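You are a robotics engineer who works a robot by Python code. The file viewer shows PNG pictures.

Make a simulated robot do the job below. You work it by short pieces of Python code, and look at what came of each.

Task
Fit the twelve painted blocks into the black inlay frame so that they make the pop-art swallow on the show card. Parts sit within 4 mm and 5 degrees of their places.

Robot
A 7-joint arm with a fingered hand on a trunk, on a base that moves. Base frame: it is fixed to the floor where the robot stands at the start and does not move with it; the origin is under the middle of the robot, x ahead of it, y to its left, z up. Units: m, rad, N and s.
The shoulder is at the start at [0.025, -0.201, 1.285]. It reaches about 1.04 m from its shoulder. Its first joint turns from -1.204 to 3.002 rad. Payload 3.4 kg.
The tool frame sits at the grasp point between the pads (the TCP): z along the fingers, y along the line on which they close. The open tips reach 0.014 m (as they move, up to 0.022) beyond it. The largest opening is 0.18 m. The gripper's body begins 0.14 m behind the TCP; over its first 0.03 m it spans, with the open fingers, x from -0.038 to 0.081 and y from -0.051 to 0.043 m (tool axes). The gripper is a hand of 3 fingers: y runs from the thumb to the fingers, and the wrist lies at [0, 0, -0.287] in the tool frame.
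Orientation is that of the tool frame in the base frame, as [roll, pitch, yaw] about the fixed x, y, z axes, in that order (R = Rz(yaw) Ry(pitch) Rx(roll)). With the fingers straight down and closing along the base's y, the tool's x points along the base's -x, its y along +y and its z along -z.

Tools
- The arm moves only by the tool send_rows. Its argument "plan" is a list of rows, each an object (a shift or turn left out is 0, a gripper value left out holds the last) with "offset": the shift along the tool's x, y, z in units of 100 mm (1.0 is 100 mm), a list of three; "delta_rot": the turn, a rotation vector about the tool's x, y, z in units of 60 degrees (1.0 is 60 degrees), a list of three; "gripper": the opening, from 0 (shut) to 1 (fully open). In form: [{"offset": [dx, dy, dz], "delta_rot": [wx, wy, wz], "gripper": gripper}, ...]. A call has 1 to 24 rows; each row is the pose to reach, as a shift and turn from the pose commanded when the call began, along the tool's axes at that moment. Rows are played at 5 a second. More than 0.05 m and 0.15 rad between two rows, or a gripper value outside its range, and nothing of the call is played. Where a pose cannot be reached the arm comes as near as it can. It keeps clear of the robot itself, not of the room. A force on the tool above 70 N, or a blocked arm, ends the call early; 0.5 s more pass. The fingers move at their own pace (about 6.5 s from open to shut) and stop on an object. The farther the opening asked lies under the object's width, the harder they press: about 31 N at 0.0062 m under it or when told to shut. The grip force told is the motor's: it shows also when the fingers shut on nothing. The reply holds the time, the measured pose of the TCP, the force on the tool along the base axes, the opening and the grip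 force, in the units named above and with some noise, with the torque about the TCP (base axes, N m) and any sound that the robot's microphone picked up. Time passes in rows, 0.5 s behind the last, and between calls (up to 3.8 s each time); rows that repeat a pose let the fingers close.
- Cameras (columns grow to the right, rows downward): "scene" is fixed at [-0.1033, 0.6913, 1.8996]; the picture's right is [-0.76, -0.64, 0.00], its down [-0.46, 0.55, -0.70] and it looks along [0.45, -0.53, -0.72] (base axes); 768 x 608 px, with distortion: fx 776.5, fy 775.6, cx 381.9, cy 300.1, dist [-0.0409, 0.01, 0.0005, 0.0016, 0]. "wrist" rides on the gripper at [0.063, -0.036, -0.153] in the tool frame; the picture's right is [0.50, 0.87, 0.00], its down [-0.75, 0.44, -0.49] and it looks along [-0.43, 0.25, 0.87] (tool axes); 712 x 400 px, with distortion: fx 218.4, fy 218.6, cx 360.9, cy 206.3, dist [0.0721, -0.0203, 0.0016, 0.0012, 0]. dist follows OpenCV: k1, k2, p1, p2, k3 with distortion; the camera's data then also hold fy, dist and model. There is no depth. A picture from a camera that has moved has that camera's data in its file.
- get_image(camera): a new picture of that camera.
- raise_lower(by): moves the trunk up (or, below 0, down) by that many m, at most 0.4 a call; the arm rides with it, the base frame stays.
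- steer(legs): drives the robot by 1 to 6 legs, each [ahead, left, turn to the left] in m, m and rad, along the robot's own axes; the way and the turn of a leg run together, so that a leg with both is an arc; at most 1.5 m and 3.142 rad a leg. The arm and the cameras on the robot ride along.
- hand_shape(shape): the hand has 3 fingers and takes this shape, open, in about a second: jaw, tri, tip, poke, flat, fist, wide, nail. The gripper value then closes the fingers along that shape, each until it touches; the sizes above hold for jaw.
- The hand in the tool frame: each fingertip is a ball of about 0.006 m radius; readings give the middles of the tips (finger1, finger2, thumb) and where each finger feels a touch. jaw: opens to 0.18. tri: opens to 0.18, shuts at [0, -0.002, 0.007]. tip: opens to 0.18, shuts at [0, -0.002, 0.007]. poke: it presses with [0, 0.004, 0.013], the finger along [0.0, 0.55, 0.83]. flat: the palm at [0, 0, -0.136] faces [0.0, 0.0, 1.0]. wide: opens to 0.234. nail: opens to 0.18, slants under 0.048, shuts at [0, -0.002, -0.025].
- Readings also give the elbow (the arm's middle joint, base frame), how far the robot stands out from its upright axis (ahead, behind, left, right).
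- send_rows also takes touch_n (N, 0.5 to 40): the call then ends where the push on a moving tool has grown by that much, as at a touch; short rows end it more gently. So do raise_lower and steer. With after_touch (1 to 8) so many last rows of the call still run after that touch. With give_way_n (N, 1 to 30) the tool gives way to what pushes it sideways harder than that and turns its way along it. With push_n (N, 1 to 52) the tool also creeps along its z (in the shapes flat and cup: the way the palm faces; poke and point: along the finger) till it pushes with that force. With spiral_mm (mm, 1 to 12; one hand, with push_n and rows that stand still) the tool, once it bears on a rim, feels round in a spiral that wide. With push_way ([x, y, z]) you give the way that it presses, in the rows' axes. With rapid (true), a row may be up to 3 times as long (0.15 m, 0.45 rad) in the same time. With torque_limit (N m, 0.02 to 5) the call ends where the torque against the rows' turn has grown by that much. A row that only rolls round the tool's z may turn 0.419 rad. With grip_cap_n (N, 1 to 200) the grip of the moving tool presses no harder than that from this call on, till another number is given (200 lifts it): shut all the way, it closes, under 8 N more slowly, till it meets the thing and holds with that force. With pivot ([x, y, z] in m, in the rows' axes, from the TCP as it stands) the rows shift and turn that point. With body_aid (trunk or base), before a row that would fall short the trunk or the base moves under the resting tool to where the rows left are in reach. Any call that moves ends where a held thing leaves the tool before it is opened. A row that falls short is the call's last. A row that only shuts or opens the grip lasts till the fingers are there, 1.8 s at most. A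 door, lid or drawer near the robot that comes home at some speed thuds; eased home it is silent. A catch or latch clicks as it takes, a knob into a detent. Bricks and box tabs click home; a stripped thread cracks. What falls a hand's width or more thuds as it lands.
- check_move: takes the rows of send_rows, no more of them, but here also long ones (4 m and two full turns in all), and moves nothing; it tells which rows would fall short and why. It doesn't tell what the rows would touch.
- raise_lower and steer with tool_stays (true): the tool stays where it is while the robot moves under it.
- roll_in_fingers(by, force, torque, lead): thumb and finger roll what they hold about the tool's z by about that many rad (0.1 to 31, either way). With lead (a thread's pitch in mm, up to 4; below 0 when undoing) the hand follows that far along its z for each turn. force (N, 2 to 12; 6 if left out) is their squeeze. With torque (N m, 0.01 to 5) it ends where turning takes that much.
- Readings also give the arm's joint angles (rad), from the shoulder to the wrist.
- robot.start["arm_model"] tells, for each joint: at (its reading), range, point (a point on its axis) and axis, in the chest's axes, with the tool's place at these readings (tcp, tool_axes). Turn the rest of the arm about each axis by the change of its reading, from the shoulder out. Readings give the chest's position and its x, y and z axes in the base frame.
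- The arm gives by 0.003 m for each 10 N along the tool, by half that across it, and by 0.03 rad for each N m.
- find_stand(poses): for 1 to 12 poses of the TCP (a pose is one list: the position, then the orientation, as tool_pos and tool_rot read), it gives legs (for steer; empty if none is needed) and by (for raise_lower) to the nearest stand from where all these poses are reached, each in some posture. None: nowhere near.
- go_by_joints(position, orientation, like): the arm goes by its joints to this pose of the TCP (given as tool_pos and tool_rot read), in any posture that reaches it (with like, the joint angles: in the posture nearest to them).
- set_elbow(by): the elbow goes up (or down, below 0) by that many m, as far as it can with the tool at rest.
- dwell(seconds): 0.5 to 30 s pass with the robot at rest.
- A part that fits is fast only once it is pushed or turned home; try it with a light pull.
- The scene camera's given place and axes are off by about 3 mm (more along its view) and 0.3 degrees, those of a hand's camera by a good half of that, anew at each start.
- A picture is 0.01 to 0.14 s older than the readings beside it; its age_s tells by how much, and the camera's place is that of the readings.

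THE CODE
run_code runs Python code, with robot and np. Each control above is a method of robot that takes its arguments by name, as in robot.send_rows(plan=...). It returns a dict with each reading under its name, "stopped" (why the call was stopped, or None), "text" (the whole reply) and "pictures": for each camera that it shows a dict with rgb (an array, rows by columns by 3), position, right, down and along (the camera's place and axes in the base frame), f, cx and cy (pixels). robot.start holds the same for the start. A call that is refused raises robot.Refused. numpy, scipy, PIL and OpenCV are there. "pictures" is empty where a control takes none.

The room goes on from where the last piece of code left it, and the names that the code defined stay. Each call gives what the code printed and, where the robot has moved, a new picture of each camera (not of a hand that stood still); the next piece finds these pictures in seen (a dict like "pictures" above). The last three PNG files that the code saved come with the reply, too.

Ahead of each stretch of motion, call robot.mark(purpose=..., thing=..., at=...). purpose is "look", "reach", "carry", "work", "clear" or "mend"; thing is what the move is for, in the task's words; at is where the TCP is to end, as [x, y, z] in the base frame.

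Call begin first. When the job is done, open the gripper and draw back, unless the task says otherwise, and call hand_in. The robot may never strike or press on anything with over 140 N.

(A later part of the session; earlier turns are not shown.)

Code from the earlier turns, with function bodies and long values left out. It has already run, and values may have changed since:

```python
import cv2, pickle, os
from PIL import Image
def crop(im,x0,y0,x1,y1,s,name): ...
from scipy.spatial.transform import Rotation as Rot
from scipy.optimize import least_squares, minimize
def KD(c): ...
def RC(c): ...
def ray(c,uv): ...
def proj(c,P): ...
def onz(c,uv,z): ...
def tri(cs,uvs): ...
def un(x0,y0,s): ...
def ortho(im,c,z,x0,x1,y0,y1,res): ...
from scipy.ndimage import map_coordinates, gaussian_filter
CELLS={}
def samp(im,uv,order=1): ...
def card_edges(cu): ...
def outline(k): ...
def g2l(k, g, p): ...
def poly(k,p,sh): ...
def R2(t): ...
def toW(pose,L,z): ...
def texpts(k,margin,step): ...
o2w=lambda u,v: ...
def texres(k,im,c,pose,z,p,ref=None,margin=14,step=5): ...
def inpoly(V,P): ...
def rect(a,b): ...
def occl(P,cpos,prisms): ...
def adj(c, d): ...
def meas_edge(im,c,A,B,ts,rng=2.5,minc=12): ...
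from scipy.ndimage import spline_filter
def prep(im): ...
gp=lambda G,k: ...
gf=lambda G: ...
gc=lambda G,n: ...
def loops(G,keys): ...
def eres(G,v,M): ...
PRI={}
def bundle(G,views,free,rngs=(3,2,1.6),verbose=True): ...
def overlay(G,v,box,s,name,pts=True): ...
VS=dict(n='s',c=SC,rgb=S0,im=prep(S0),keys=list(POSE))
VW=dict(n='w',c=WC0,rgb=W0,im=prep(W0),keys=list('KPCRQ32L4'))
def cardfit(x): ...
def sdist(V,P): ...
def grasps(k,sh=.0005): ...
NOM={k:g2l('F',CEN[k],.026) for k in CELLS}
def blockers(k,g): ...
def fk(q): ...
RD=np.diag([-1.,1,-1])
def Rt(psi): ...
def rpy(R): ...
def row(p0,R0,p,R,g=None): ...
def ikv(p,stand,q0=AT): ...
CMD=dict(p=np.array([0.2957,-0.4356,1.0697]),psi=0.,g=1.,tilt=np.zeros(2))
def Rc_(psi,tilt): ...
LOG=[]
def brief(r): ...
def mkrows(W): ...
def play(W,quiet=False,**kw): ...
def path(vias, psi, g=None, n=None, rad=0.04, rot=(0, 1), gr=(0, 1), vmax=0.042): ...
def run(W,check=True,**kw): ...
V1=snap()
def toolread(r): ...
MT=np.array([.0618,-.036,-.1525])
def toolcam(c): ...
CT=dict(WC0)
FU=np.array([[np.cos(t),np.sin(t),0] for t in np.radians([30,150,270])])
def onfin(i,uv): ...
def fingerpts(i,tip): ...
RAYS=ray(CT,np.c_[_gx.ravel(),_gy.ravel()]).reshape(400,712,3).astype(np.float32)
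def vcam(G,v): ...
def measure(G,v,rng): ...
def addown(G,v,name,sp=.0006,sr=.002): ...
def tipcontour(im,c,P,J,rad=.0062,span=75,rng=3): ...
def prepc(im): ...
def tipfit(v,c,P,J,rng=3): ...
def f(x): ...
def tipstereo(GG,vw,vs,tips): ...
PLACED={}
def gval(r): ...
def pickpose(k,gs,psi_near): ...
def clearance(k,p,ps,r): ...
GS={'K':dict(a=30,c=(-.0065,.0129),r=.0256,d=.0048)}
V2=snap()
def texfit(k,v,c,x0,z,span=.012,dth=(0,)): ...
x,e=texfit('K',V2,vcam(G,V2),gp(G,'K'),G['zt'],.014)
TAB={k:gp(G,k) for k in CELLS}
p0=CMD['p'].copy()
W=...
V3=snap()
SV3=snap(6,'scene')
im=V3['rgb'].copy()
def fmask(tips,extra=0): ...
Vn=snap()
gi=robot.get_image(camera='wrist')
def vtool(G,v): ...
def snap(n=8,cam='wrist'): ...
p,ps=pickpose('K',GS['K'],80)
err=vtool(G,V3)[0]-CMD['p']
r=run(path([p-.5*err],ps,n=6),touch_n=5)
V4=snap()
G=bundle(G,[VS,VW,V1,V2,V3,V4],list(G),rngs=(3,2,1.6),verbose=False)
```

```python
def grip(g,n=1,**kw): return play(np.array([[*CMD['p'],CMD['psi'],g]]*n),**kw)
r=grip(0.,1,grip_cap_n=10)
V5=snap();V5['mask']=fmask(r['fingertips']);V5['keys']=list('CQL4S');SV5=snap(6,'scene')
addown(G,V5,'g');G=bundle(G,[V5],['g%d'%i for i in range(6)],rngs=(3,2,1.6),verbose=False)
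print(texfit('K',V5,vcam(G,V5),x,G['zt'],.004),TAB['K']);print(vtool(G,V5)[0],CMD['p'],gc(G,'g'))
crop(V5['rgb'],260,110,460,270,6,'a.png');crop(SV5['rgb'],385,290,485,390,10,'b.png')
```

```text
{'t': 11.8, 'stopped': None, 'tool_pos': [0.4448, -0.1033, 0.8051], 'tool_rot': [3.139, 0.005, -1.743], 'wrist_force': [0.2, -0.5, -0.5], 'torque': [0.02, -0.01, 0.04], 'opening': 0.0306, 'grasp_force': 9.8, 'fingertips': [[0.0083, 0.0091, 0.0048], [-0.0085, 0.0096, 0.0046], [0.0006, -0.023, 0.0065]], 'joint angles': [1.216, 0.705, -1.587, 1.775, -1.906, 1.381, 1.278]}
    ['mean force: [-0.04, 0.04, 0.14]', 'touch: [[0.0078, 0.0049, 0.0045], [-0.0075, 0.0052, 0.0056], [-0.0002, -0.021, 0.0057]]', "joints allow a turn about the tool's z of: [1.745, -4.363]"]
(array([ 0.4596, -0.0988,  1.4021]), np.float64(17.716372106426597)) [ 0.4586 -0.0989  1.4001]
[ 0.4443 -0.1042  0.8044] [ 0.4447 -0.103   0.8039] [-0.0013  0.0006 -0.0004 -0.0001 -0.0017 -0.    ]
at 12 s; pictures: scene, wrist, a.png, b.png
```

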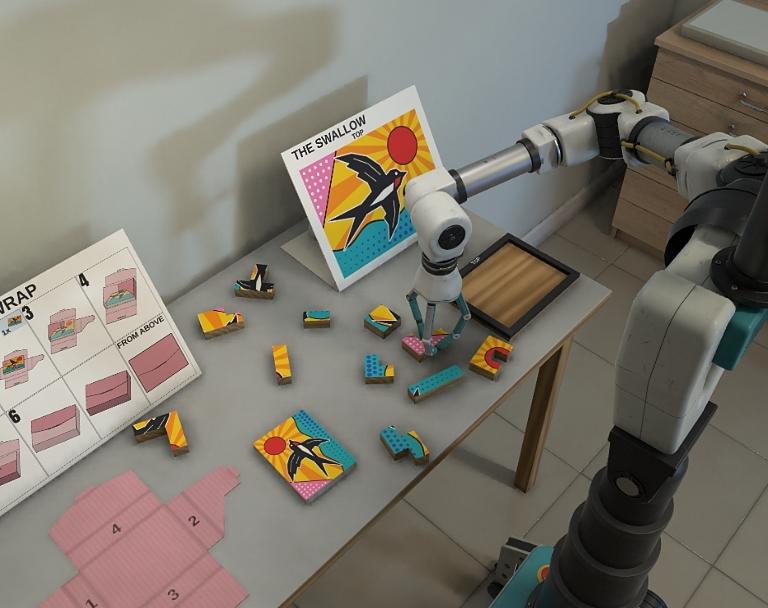

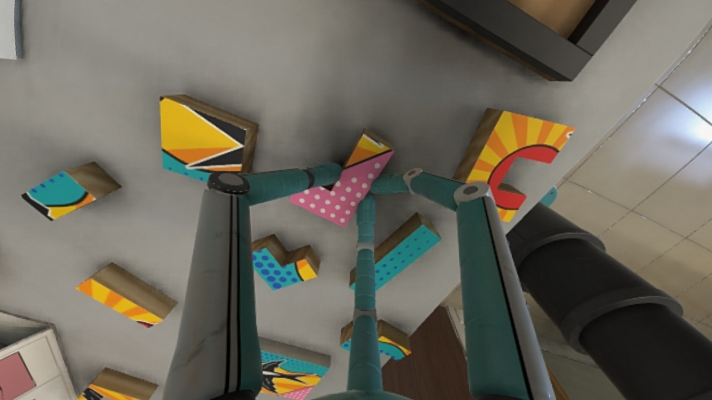

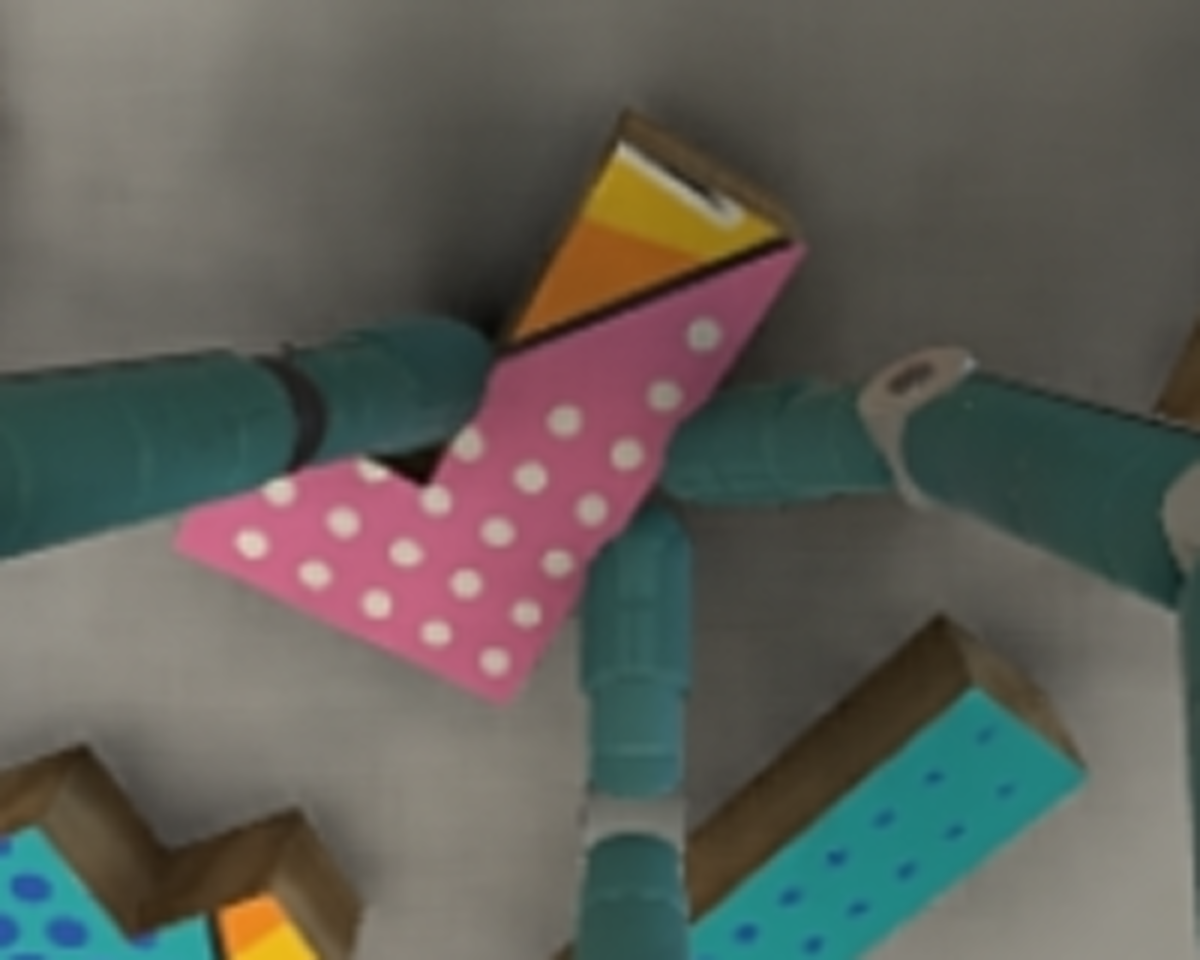

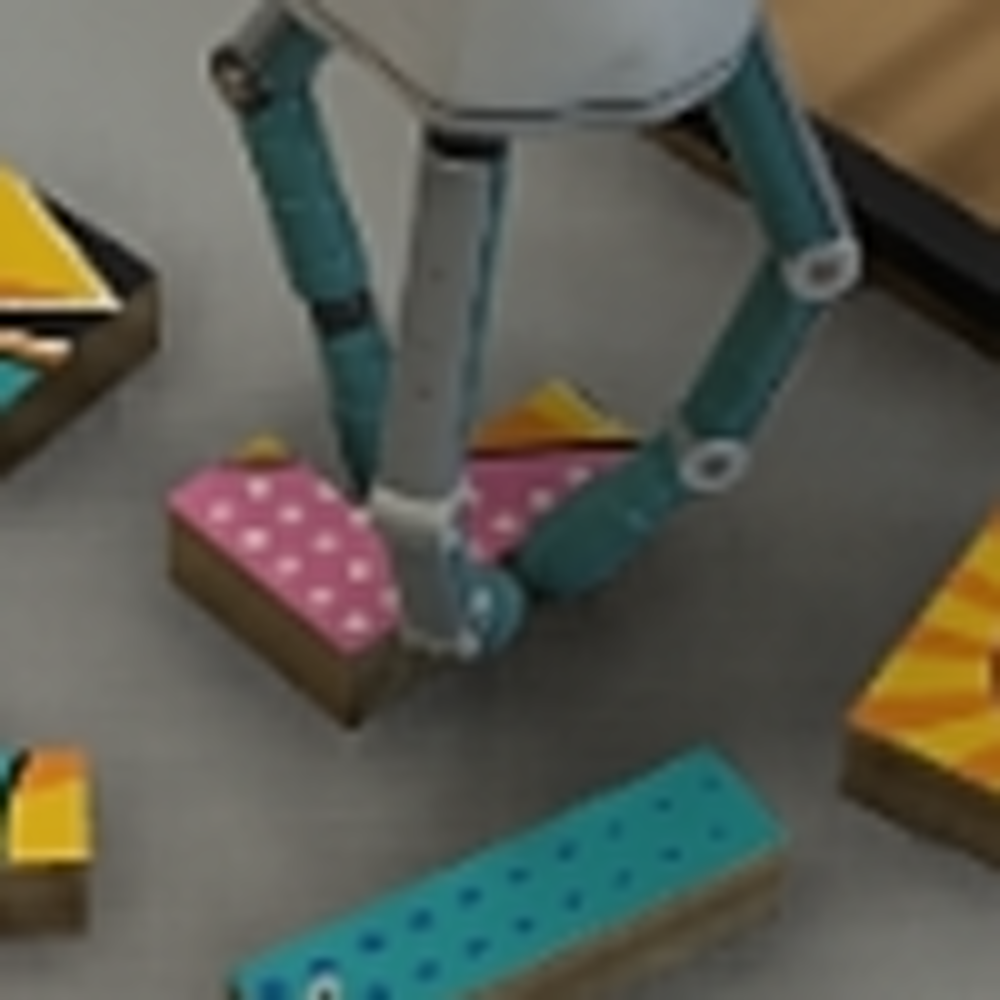

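```python
def TCAM(): return vcam(G,dict(c=CT,n='w'))
def T6(x,L): return L@Rot.from_rotvec(np.r_[x[3:5],0]).as_matrix().dot(Rot.from_euler('z',x[5]).as_matrix()).T+x[:3]
# "upright tool frame" U: origin TCP, axes = tool axes @ RD  (so world = Rz(psi) @ U)
def UCAM():
    c=TCAM();o=dict(c)
    for k in('position','right','down','along'): o[k]=RD@c[k]
    return o
def vismask(v,u):
    u=u.round().astype(int);h,w_=v['rgb'].shape[:2];ok=(u[:,0]>2)&(u[:,0]<w_-3)&(u[:,1]>2)&(u[:,1]<h-3)
    if v.get('mask') is not None: ok&=v['mask'][np.clip(u[:,1],0,h-1),np.clip(u[:,0],0,w_-1)]==0
    return ok
def smooth(v):
    if 'sm' not in v: v['sm']=[spline_filter(gaussian_filter(v['rgb'][...,j],.7),3) for j in range(3)]
    return v['sm']
def samp3(sm,u): return np.stack([map_coordinates(s,[u[:,1],u[:,0]],order=3,prefilter=False,mode='nearest') for s in sm],-1)
REF={}
def mkref(k,v,c,pose,z):
    V=poly(k,.026,G['sh']);X,Y=np.meshgrid(np.arange(-.06,.06,.0006),np.arange(-.06,.06,.0006));L=np.c_[X.ravel(),Y.ravel()];L=L[sdist(V,L)<-.0018]
    u=proj(c,toW(pose,L,z));ok=vismask(v,u);REF[k]=(np.c_[L[ok],np.zeros(ok.sum())],samp3(smooth(v),u[ok]))
def edges6(k,v,c,x,rng):
    V=poly(k,.026,G['sh']);out=[];Rm=Rot.from_rotvec(np.r_[x[3:5],0]).as_matrix()@Rot.from_euler('z',x[5]).as_matrix();cl=Rm.T@(c['position']-x[:3])
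    for i in range(len(V)):
        a,b=V[i],V[(i+1)%len(V)];ln=np.linalg.norm(b-a);d=np.r_[(b-a)/ln,0];no=np.array([d[1],-d[0],0]);facing=(cl[:2]-a)@no[:2]>0
        for z in((0,-.0217) if facing else(0,)):
            A,B=np.r_[a,z],np.r_[b,z];ts=np.linspace(.002/ln,1-.002/ln,int(ln/.0013));L=A+ts[:,None]*(B-A)
            u0=proj(c,T6(x,L));e=proj(c,T6(x,L+d*.001))-u0;e/=np.linalg.norm(e,axis=1,keepdims=True)+1e-9;dz=proj(c,T6(x,L+[0,0,.001]))-u0
            ok=vismask(v,u0)
            if facing: ok&=np.abs(e[:,0]*dz[:,1]-e[:,1]*dz[:,0])*22>2.8
            ok&=~occl(L+no*.0004,cl,[(V,-.022,0,None)])
            if not ok.any(): continue
            AB=T6(x,np.array([A,B]));u,n,o2,pk=meas_edge(v['im'],c,AB[0],AB[1],ts[ok],rng,8)
            out.append(np.c_[L[ok],u,n][o2])
    return np.concatenate(out)
def rob(r): return np.sign(r)*np.sqrt(np.log1p(r*r))
def fit6(k,v,c,x,tex=True,edge=True,free=range(6),rngs=(3,2,1.5),wt=.15,prior=None):
    x=np.array(x,float);free=list(free)
    for rng in rngs:
        E=edges6(k,v,c,x,rng) if edge else None
        if tex:
            L,T=REF[k];ok=vismask(v,proj(c,T6(x,L)));L=L[ok];T=T[ok];sm=smooth(v)
            gg=np.arange(-.052,.053,.013);Bs=np.stack([np.exp(-((L[:,0]-a)**2+(L[:,1]-b)**2)/2/.009**2) for a in gg for b in gg],1);Bs=Bs[:,Bs.max(0)>.6];Bs/=Bs.sum(1,keepdims=True)
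            A=np.c_[(T[:,:,None]*Bs[:,None,:]).reshape(-1,Bs.shape[1]),(T[:,:,None]*np.eye(3)[None,:,:2]).reshape(-1,2),np.ones(T.size)];Qm=np.linalg.qr(A)[0]
        def parts(y):
            xx=x.copy();xx[free]=y;re=rt=np.zeros(0)
            if edge: re=((proj(c,T6(xx,E[:,:3]))-E[:,3:5])*E[:,5:7]).sum(1)
            if tex: I=samp3(sm,proj(c,T6(xx,L))).ravel();rt=I-Qm@(Qm.T@I)
            return re,rt,xx
        def f(y):
            re,rt,xx=parts(y);return np.r_[rob(re/.3)*.5,rob(rt/8)*wt,[] if prior is None else (xx-prior[0])/prior[1]]
        r=least_squares(f,x[free],x_scale=np.array([.001,.001,.001,.02,.02,.02])[free],max_nfev=25);x[free]=r.x
    re,rt,_=parts(r.x);sd=np.zeros(6);sd[free]=np.sqrt(np.diag(np.linalg.pinv(r.jac.T@r.jac)))
    return x,dict(ne=len(re),e=round(float(np.median(np.abs(re))),3) if edge else 0,t=round(float(np.std(rt)),2) if tex else 0,sd=f6(sd))
def f6(x): return np.r_[x[:3]*1000,np.degrees(x[3:])].round(2)
def show6(v,c,items,box,s,name):
    x0,y0,x1,y1=box; im=cv2.resize(np.clip(v['rgb'][y0:y1,x0:x1],0,255).astype(np.uint8),None,fx=s,fy=s,interpolation=cv2.INTER_CUBIC)
    for P,col in items:
        Q=np.concatenate([a+np.linspace(0,1,12)[:,None]*(b-a) for a,b in zip(P,np.roll(P,-1,0))]);u=proj(c,Q)
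        for a,b in zip(u[:-1],u[1:]):
            if a[0]>-900 and b[0]>-900: cv2.polylines(im,[np.round(((np.array([a,b])-[x0,y0]+.5)*s-.5)*16).astype(np.int32)],False,col,1,cv2.LINE_AA,4)
    Image.fromarray(im).save(name)
def loop6(k,x,z=0): V=poly(k,.026,G['sh']);return T6(x,np.c_[V,np.full(len(V),z)])
def flat6(pose,z): return np.r_[pose[:2],z,0,0,pose[2]]
c4=vcam(G,V4);x4,inf=fit6('K',V4,c4,flat6(TAB['K'],G['zt']),tex=False,free=[0,1,5]);print(f6(x4),inf)
print(*[f6(a) if i==0 else a for i,a in enumerate(fit6('K',V4,c4,x4,tex=False))])
mkref('K',V4,c4,x4[[0,1,5]],G['zt'])
V3['mask']=fmask(LOG[2]['fingertips'])
for v in(V3,V5):
  for e in(False,True):
    x5,inf=fit6('K',v,vcam(G,v),x4,edge=e);print(f6(x5),inf)
im=V5['rgb'].copy();im[V5['mask']>0]*=.6
show6(dict(rgb=im),vcam(G,V5),[(loop6('K',x5),(0,255,0)),(loop6('K',x5,-.0217),(0,255,255))],(260,110,460,270),6,'a.png')
```

```text
[458.3  -99.06 801.67   0.     0.    80.35] {'ne': 186, 'e': 0.142, 't': 0, 'sd': array([0.06, 0.09, 0.  , 0.  , 0.  , 0.13])}
[458.3  -99.42 801.99   0.79   0.28  80.27] {'ne': 182, 'e': 0.076, 't': 0, 'sd': array([0.08, 0.15, 0.33, 0.45, 0.55, 0.15])}
[458.32 -98.98 801.58   0.04   0.25  80.4 ] {'ne': 0, 'e': 0, 't': 2.11, 'sd': array([0.1 , 0.3 , 0.83, 0.94, 0.68, 0.24])}
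[458.32 -99.06 801.78  -0.06   0.21  80.43] {'ne': 141, 'e': 0.104, 't': 2.12, 'sd': array([0.06, 0.13, 0.33, 0.36, 0.47, 0.13])}
[459.56 -99.18 802.55   0.12   1.46  80.23] {'ne': 0, 'e': 0, 't': 2.08, 'sd': array([0.11, 0.34, 0.84, 0.93, 0.65, 0.24])}
[459.48 -98.99 802.03   0.76   1.27  80.06] {'ne': 89, 'e': 0.16, 't': 2.11, 'sd': array([0.06, 0.13, 0.31, 0.36, 0.49, 0.15])}
at 12 s; pictures: a.png
```

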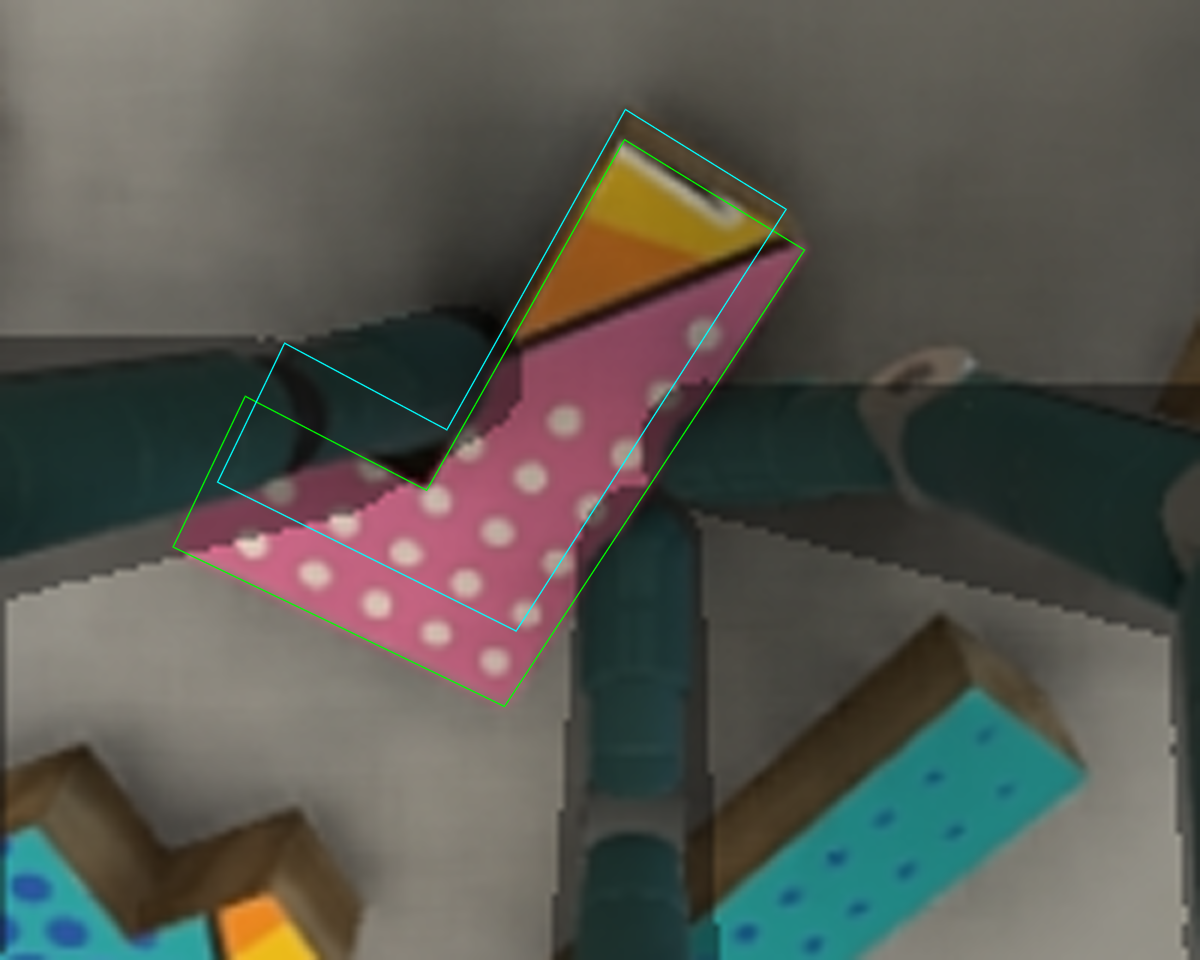

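```python
def Uof(xw,pt,Rtl):
    Ru=Rtl@RD;R=Ru.T@RM(xw);return XM(Ru.T@(xw[:3]-pt),R)
def Wof(xu,pt,Rtl):
    Ru=Rtl@RD;return XM(pt+Ru@xu[:3],Ru@RM(xu))
def RM(x): return Rot.from_rotvec(np.r_[x[3:5],0]).as_matrix()@Rot.from_euler('z',x[5]).as_matrix()
def XM(p,R):
    z=R[:,2];ax=np.cross([0,0,1],z);s=np.linalg.norm(ax);rv=ax*(np.arcsin(s)/s if s>1e-12 else 1);Rz=Rot.from_rotvec(rv).as_matrix().T@R
    return np.r_[p,rv[:2],np.arctan2(Rz[1,0],Rz[0,0])]
def held(k,v,xu,pr=True):
    x,inf=fit6(k,v,UCAM(),xu,edge=False,rngs=(3,2));x2,inf2=fit6(k,v,UCAM(),x,wt=.6,rngs=(1.6,))
    if pr: print('held tex',f6(x),inf['t'],'| both',f6(x2),inf2)
    return x2
XU=held('K',V5,Uof(x5,*vtool(G,V5)))
tgt=toW(gf(G),NOM['K']+GS['K']['c'],.812)
robot.mark(purpose='carry',thing='painted block (pink corner)',at=tgt.tolist())
r=run(path([CMD['p']+[0,0,.02]],CMD['psi'],n=4))
V6=snap();V6['mask']=fmask(r['fingertips']);XU=held('K',V6,XU)
show6(V6,UCAM(),[(loop6('K',XU),(0,255,0)),(loop6('K',XU,-.0217),(0,255,255))],(260,110,460,270),6,'a.png')
```

```text
held tex [  7.53 -14.18  -1.89   1.37   0.28   0.18] 2.08 | both [  7.57 -14.16  -2.     1.37   0.15   0.15] {'ne': 88, 'e': 0.172, 't': 2.08, 'sd': array([0.07, 0.04, 0.19, 0.15, 0.21, 0.05])}
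{'t': 13.2, 'stopped': None, 'tool_pos': [0.4441, -0.1032, 0.8244], 'tool_rot': [3.139, 0.005, -1.743], 'wrist_force': [-0.1, 0.1, -0.3], 'torque': [-0.03, 0.01, 0.04], 'opening': 0.0307, 'grasp_force': 10.0, 'fingertips': [[0.0057, 0.0091, 0.0034], [-0.0067, 0.0088, 0.0034], [0.0006, -0.023, 0.0065]], 'joint angles': [1.239, 0.714, -1.571, 1.803, -1.883, 1.412, 1.286]}
    ['touch: [[0.0061, 0.0045, 0.0041], [-0.0067, 0.0052, 0.0043], [0.0002, -0.0201, 0.0054]]', "joints allow a turn about the tool's z of: [1.745, -4.363]"]
held tex [  7.55 -14.18  -1.55   2.67   0.74  -0.22] 2.07 | both [  7.59 -14.15  -1.67   2.64   0.6   -0.25] {'ne': 78, 'e': 0.189, 't': 2.07, 'sd': array([0.07, 0.03, 0.18, 0.16, 0.2 , 0.05])}
at 13 s; pictures: scene, wrist, a.png
```

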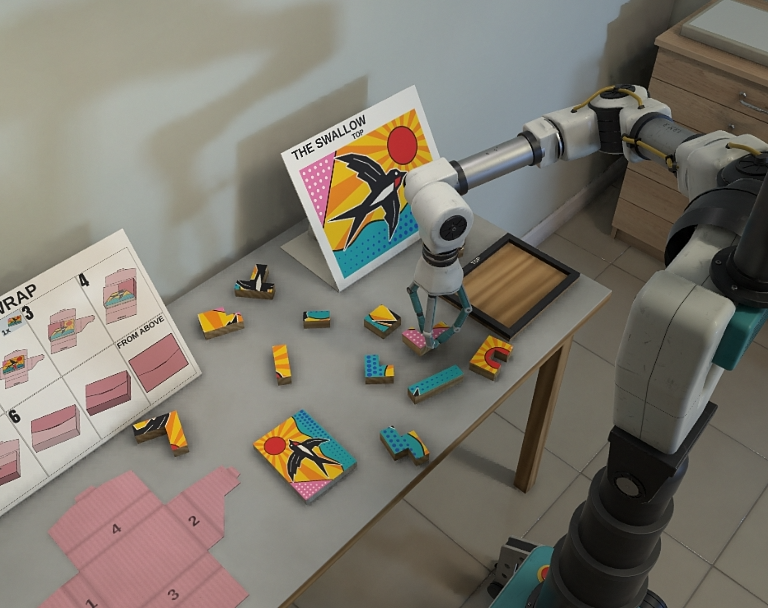

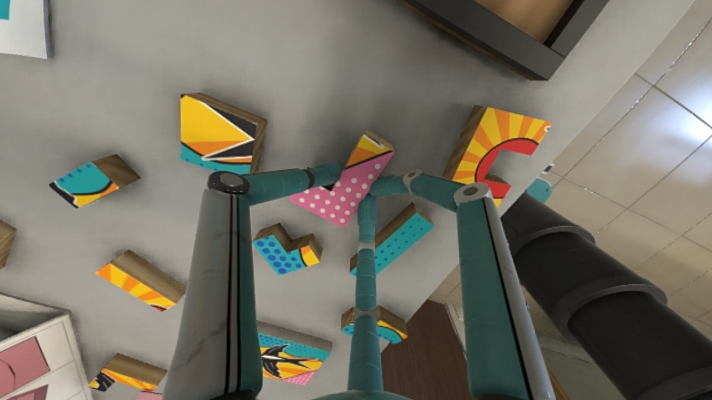

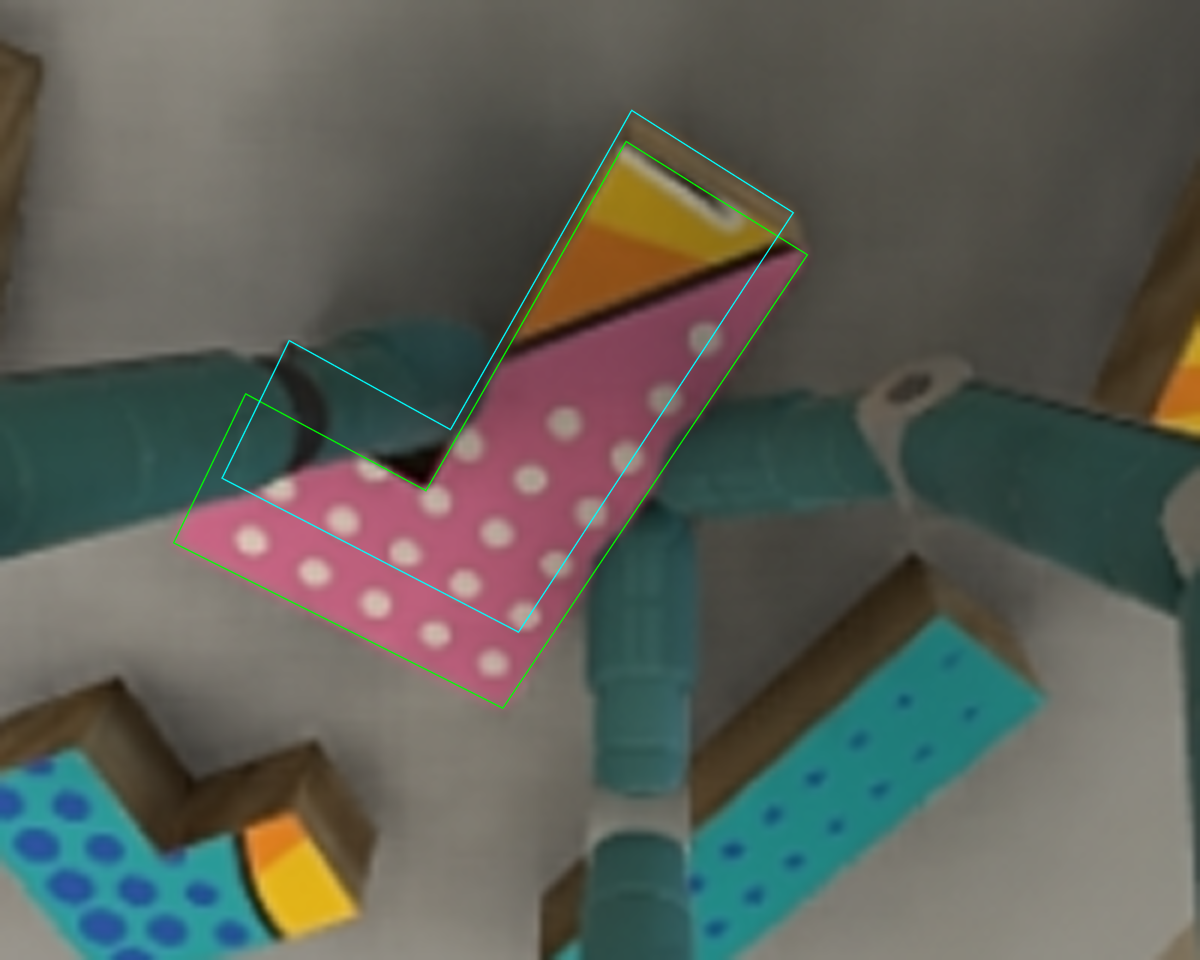

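```python
ZT=G['zt']+.008
def slot(k,off=(0,0),h=0,GG=None):
    GG=GG or G;f=gf(GG);return np.r_[toW(f,NOM[k]+np.array(off)*.001,ZT+h),0,0,f[2]]
def toolfor(xw,xu,psi_near):
    Ru=RM(xw)@RM(xu).T;x=XM(xw[:3]-Ru@xu[:3],Ru);x[5]+=np.round((psi_near-x[5])/2/np.pi)*2*np.pi;return x
def withtilt(W,tilt,rng=(0,1)):
    t=np.clip((np.arange(1,len(W)+1)/len(W)-rng[0])/(rng[1]-rng[0]),0,1)[:,None];return np.c_[W[:,:5],CMD['tilt']+(np.array(tilt)-CMD['tilt'])*t]
T=toolfor(slot('K',(-3,-3),.022),XU,0.);print(f6(T))
W=withtilt(path([CMD['p']+[0,0,.036],np.r_[T[:2],.86],T[:3]],T[5],n=13,rad=.03),T[3:5])
r=run(W)
V7=snap();V7['mask']=fmask(r['fingertips']);XU=held('K',V7,XU)
def heldmask(k,xu,m,dil=5):
    m=m.copy();c=UCAM();a=proj(c,loop6(k,xu));b=proj(c,loop6(k,xu,-.022));h=np.zeros_like(m)
    cv2.fillPoly(h,[a.round().astype(np.int32)],1)
    for i in range(len(a)): cv2.fillPoly(h,[np.array([a[i-1],a[i],b[i],b[i-1]]).round().astype(np.int32)],1)
    return m|cv2.dilate(h,np.ones((dil,dil),np.uint8))
V7b=dict(V7,mask=heldmask('K',XU,V7['mask']),keys=list('CQL4R23'));addown(G,V7b,'h')
G=bundle(G,[VS,VW,V1,V2,V3,V4,V7b],[k for k in G if k[0]!='g'],rngs=(3,2,1.6))
overlay(G,V7b,(100,0,650,400),3.2,'a.png');print(f6(Wof(XU,*vtool(G,V7b))-slot('K',(-3,-3),.022)))
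```

```text
[ 473.07 -245.72  832.6    -2.67   -0.45   -3.29]
{'t': 16.4, 'stopped': None, 'tool_pos': [0.4716, -0.2449, 0.8328], 'tool_rot': [-3.095, 0.011, 3.09], 'wrist_force': [-0.4, -0.1, -0.5], 'torque': [-0.01, 0.03, -0.02], 'opening': 0.0308, 'grasp_force': 10.2, 'fingertips': [[0.0057, 0.0091, 0.0034], [-0.0067, 0.0088, 0.0034], [0.0006, -0.023, 0.0065]], 'joint angles': [1.194, 0.972, -1.464, 1.768, -1.878, 1.426, 2.436]}
    ['touch: [[0.0056, 0.0055, 0.0039], [-0.0076, 0.0038, 0.0042], [0.0004, -0.0197, 0.0067]]', "joints allow a turn about the tool's z of: [0.524, -5.411]"]
held tex [  7.66 -14.34  -1.82   2.79   0.61  -0.26] 2.24 | both [  7.56 -14.39  -1.54   2.82   0.9   -0.2 ] {'ne': 92, 'e': 0.166, 't': 2.25, 'sd': array([0.06, 0.03, 0.17, 0.16, 0.19, 0.05])}
s 1314 mad 0.094
w 585 mad 0.125
w 764 mad 0.114
w 569 mad 0.109
w 618 mad 0.105
w 616 mad 0.109
w 812 mad 0.128
{'p': ((26.0), (0.03)), 'sh': ((0.34), (0.03)), 'zt': ((801.63), (0.28)), 'z0': ((780.19), (0.28)), 'zr': ((798.58), (0.31)), 'zf': ((788.02), (0.32)), 'fx': ((432.75), (0.54)), 'fy': ((-338.15), (0.54)), 'fth': ((-60.95), (1.73)), 'ia': ((78.49), (0.13)), 'ib': ((104.5), (0.18)), 'rw': ((13.68), (0.04)), 's0': ((-1.37), (1.81)), 'w0': ((-1.24), (0.52)), 's1': ((-0.39), (1.74)), 'w1': ((0.89), (0.56)), 's2': ((5.03), (4.02)), 'w2': ((-3.1), (0.64)), 's3': ((0.65), (1.59)), 'w3': ((1.6), (1.33)), 's4': ((-0.67), (1.64)), 'w4': ((2.81), (1.12)), 's5': ((1.69), (1.25)), 'w5': ((-2.61), (1.54)), 'a0': ((0.34), (0.52)), 'a1': ((-0.39), (0.5)), 'a2': ((-0.14), (0.53)), 'a3': ((0.73), (1.14)), 'a4': ((0.93), (1.24)), 'a5': ((0.4), (0.99)), 'b0': ((-0.02), (0.37)), 'b1': ((0.11), (0.34)), 'b2': ((0.3), (0.31)), 'b3': ((-0.21), (0.98)), 'b4': ((0.38), (1.04)), 'b5': ((-0.68), (0.86)), 'sf': ((3.36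), (2.78)), 'sa': ((0.29), (0.87)), 'scx': ((1.09), (4.69)), 'scy': ((-0.86), (4.73)), 'sk1': ((-0.16), (4.87)), 'sk2': ((-0.0), (2.0)), 'wf': ((-2.48), (2.1)), 'wa': ((-1.32), (0.74)), 'wcx': ((-1.63), (0.93)), 'wcy': ((-0.41), (1.87)), 'wk1': ((0.65), (1.56)), 'wk2': ((-0.14), (0.61)), 'c0': ((1.31), (0.36)), 'c1': ((0.81), (0.31)), 'c2': ((-0.64), (0.28)), 'c3': ((0.18), (0.95)), 'c4': ((2.29), (1.16)), 'c5': ((0.05), (0.88)), 'd0': ((-0.23), (0.36)), 'd1': ((-1.03), (0.31)), 'd2': ((0.04), (0.28)), 'd3': ((0.38), (0.97)), 'd4': ((-0.88), (1.14)), 'd5': ((-0.4), (0.88)), 'e0': ((-1.25), (0.35)), 'e1': ((0.75), (0.31)), 'e2': ((-0.6), (0.29)), 'e3': ((-0.15), (0.93)), 'e4': ((-1.91), (1.1)), 'e5': ((0.29), (0.87)), 'h0': ((-0.32), (0.51)), 'h1': ((-0.14), (0.44)), 'h2': ((0.59), (0.34)), 'h3': ((0.1), (1.05)), 'h4': ((0.99), (1.02)), 'h5': ((-1.33), (0.88))}
[-1.75  0.29  0.58  0.22  0.24  0.21]
at 16 s; pictures: scene, wrist, a.png
```

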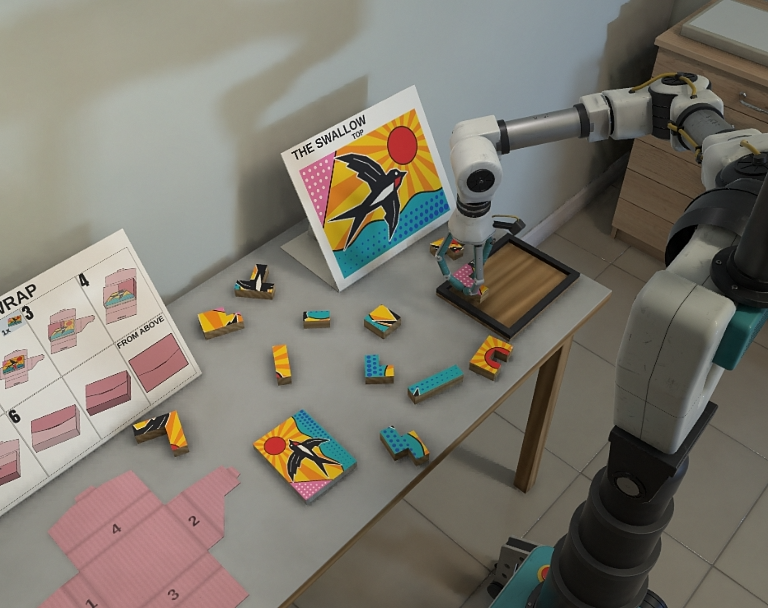

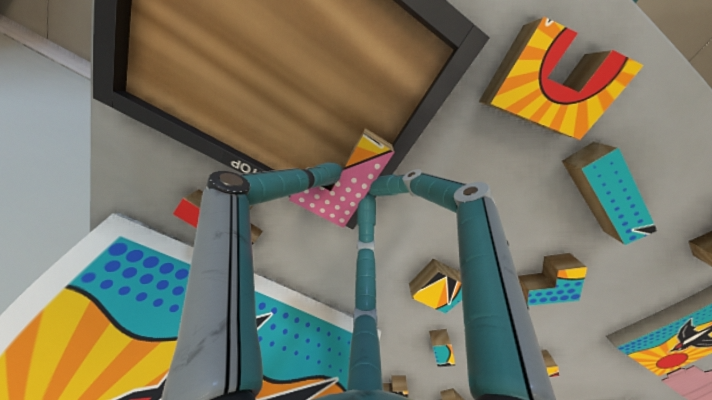

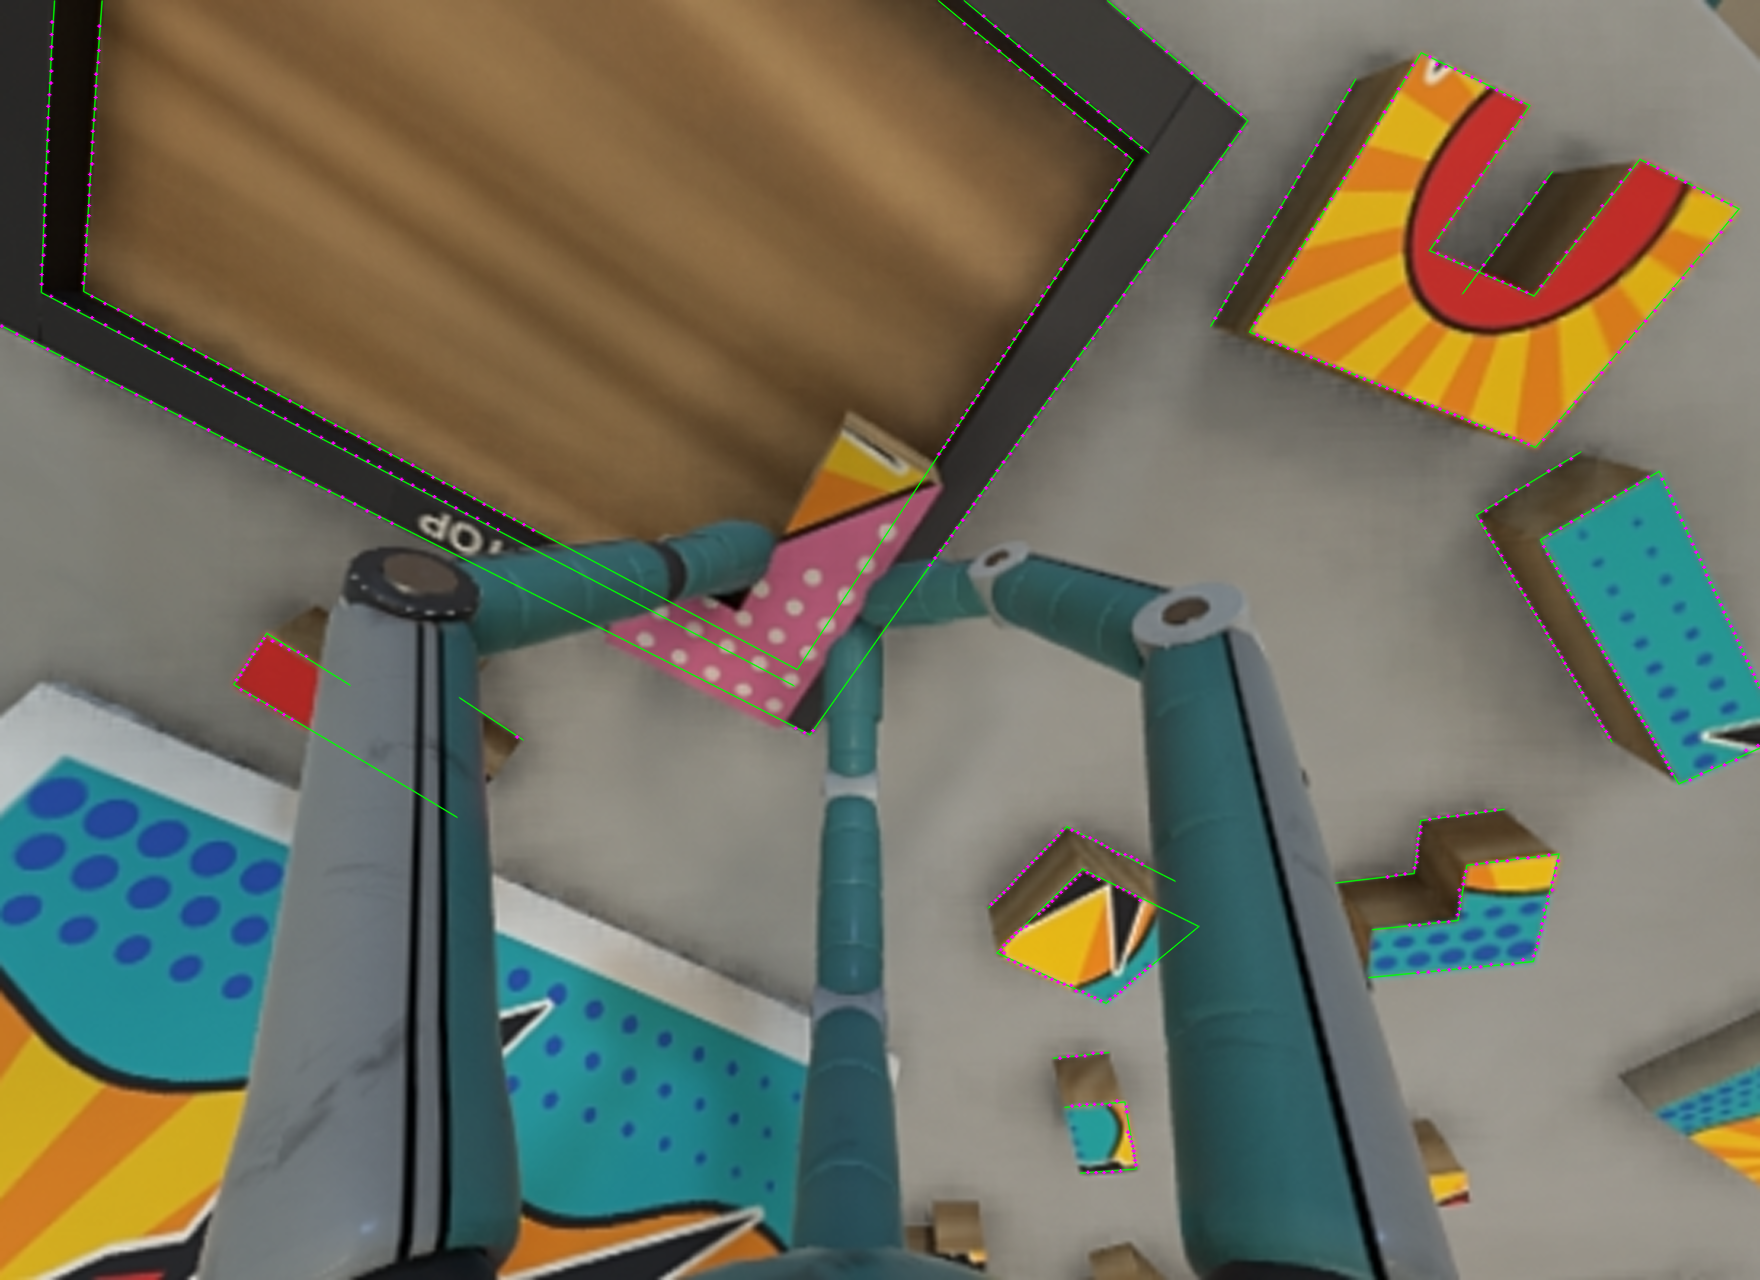

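```python
ZT=G['zt']+.008;TAB={k:gp(G,k) for k in CELLS if k!='K'}
NV=[0];VIEWS=[]
def look(r,k=None,xu=None,freeplaced=False,rngs=(3.5,2,1.5),sp=.0015,init=None):
    global G
    v=snap();v['fm']=v['mask']=fmask(r['fingertips'])
    if k: xu=held(k,v,xu);v['xu']=xu;v['mask']=heldmask(k,xu,v['mask'])
    v['keys']=list(TAB)+list(PLACED);NV[0]+=1;nm='v%d:'%NV[0];addown(G,v,nm,sp,.003)
    if init is not None:
        for i in range(6): G[nm+str(i)]=init[i]
    G=bundle(G,[v],[nm+str(i) for i in range(6)],rngs=rngs,verbose=False)
    if freeplaced:
        fr=[j+'_%d'%i for j in PLACED for i in range(3)]
        for q in fr: PRI[q]=(G[q],.01 if q[-1]=='2' else .0004)
        G=bundle(G,[v],[nm+str(i) for i in range(6)]+fr,rngs=(2,1.5),verbose=False)
    e=eres(G,v,measure(G,v,1.5));pt,Rtl=vtool(G,v);v['tool']=XM(pt,Rtl@RD);v['cmd']=cmd6()
    d=v['tool']-v['cmd'];d[5]=(d[5]+np.pi)%(2*np.pi)-np.pi;v['err']=d;print('view n',len(e),'mad',np.median(np.abs(e)).round(3),'tool-cmd',f6(d))
    if k: v['xw']=Wof(xu,pt,Rtl);print('piece rel slot (up,left,h,tilt,yaw)',f6(relslot(k,v['xw'])))
    VIEWS.append(v);return v
def cmd6(): return np.r_[CMD['p'],CMD['tilt'],CMD['psi']]
def relslot(k,xw):
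    s=slot(k);d=xw-s;d[:2]=R2(-s[5])@d[:2];d[3:5]=R2(-s[5])@d[3:5];d[5]=(d[5]+np.pi)%(2*np.pi)-np.pi;return d
def servo(v,xdes,tiltgain=1.):
    xm=v['xw'];xd=xdes.copy();xd[3:5]=xm[3:5]*(1-tiltgain)+xdes[3:5]*tiltgain;c=v['cmd'];dR=RM(xd)@RM(xm).T
    x=XM(xd[:3]+dR@(c[:3]-xm[:3]),dR@RM(c));x[5]+=np.round((CMD['psi']-x[5])/2/np.pi)*2*np.pi;return x
def lin(Ts,ns,g=None):
    a=cmd6();out=[];g=CMD['g'] if g is None else g
    for T,n in zip(Ts,ns):
        for t in np.arange(1,n+1)/n: x=a+(T-a)*t;out.append([*x[:3],x[5],g,*x[3:5]])
        a=T
    return np.array(out)
def loops(G,keys):
    L={}
    for k in keys:
        V=poly(k,G['p'],G['sh']);dz=.008 if k in PLACED else 0; L[k,'t']=toW(gp(G,k),V,G['zt']+dz); L[k,'b']=toW(gp(G,k),V,G['z0']+dz)
    f=gf(G); I=rect(G['ia'],G['ib']); O=rect(G['ia']+G['rw'],G['ib']+G['rw'])
    L['F','it']=toW(f,I,G['zr']);L['F','ib']=toW(f,I,G['zf']);L['F','ot']=toW(f,O,G['zr']);L['F','ob']=toW(f,O,G['zf'])
    return L
v=look(r,'K',XU)
r=run(lin([servo(v,slot('K',(-2.5,-2.5),.014)),servo(v,slot('K',(-2.5,-2.5),.0015))],[2,3]),touch_n=4)
v=look(r,'K',v['xu'])
```

```text
held tex [  8.59 -14.32  -2.12   2.87   0.62  -0.16] 2.26 | both [  8.5  -14.37  -1.87   2.91   0.89  -0.11] {'ne': 94, 'e': 0.159, 't': 2.27, 'sd': array([0.06, 0.03, 0.17, 0.16, 0.18, 0.05])}
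view n 844 mad 0.127 tool-cmd [-1.48  1.46  0.45  0.03 -0.07  0.21]
piece rel slot (up,left,h,tilt,yaw) [-3.84 -2.8  22.31  0.29  0.24  0.31]
{'t': 17.9, 'stopped': None, 'tool_pos': [0.4726, -0.245, 0.8137], 'tool_rot': [-3.092, 0.016, 3.082], 'wrist_force': [0.0, 0.3, -0.2], 'torque': [0.04, -0.03, -0.01], 'opening': 0.0303, 'grasp_force': 10.3, 'fingertips': [[0.0057, 0.0091, 0.0034], [-0.0067, 0.0088, 0.0034], [0.0006, -0.023, 0.0065]], 'joint angles': [1.166, 0.96, -1.475, 1.744, -1.904, 1.398, 2.438]}
    ['touch: [[0.0061, 0.0047, 0.0046], [-0.0069, 0.0051, 0.0044], [-0.0007, -0.0201, 0.0051]]', "joints allow a turn about the tool's z of: [0.524, -5.411]"]
held tex [  8.55 -14.12  -2.06   2.72   0.59   0.11] 2.3 | both [  8.49 -14.15  -1.87   2.71   0.76   0.15] {'ne': 108, 'e': 0.252, 't': 2.3, 'sd': array([0.06, 0.03, 0.16, 0.16, 0.18, 0.05])}
view n 901 mad 0.128 tool-cmd [-2.19  0.75  1.85  0.1   0.05  0.25]
piece rel slot (up,left,h,tilt,yaw) [-3.17 -3.04  2.86 -0.13 -0.01  0.29]
at 18 s; pictures: scene, wrist
```

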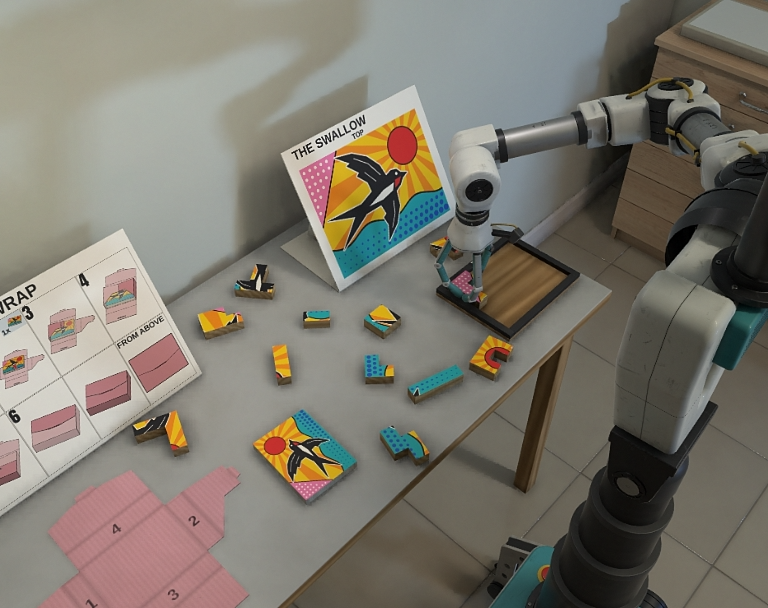

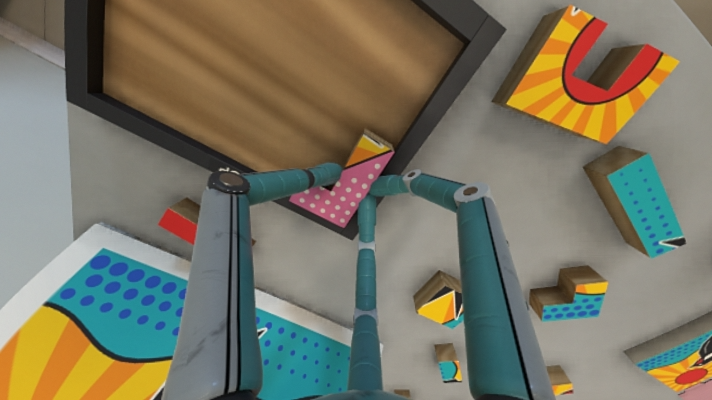

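```python
r=run(lin([servo(v,slot('K',(1.2,1.2),.0))],[3]))
v=look(r,'K',v['xu'])
overlay(G,v,(200,0,560,290),4,'a.png')
```

```text
{'t': 18.9, 'stopped': None, 'tool_pos': [0.4778, -0.2423, 0.8098], 'tool_rot': [-3.093, 0.015, 3.074], 'wrist_force': [-1.0, -1.4, 3.1], 'torque': [0.03, 0.05, -0.03], 'opening': 0.0303, 'grasp_force': 10.1, 'fingertips': [[0.0057, 0.0091, 0.0034], [-0.0051, 0.0092, 0.003], [0.0006, -0.023, 0.0065]], 'joint angles': [1.164, 0.942, -1.473, 1.724, -1.904, 1.398, 2.445]}
    ['touch: [[0.0061, 0.0055, 0.0064], [-0.0061, 0.0054, 0.0053], [0.0002, -0.0193, 0.0056]]', "joints allow a turn about the tool's z of: [0.524, -5.411]"]
held tex [  8.55 -14.29  -2.01   3.03   0.94   0.38] 2.22 | both [  8.48 -14.32  -1.83   3.01   1.1    0.42] {'ne': 108, 'e': 0.196, 't': 2.23, 'sd': array([0.06, 0.03, 0.16, 0.16, 0.18, 0.05])}
view n 888 mad 0.125 tool-cmd [-2.87  0.52  2.07  0.03  0.14  0.02]
piece rel slot (up,left,h,tilt,yaw) [0.47 0.73 0.27 0.23 0.42 0.03]
at 19 s; pictures: scene, wrist, a.png
```

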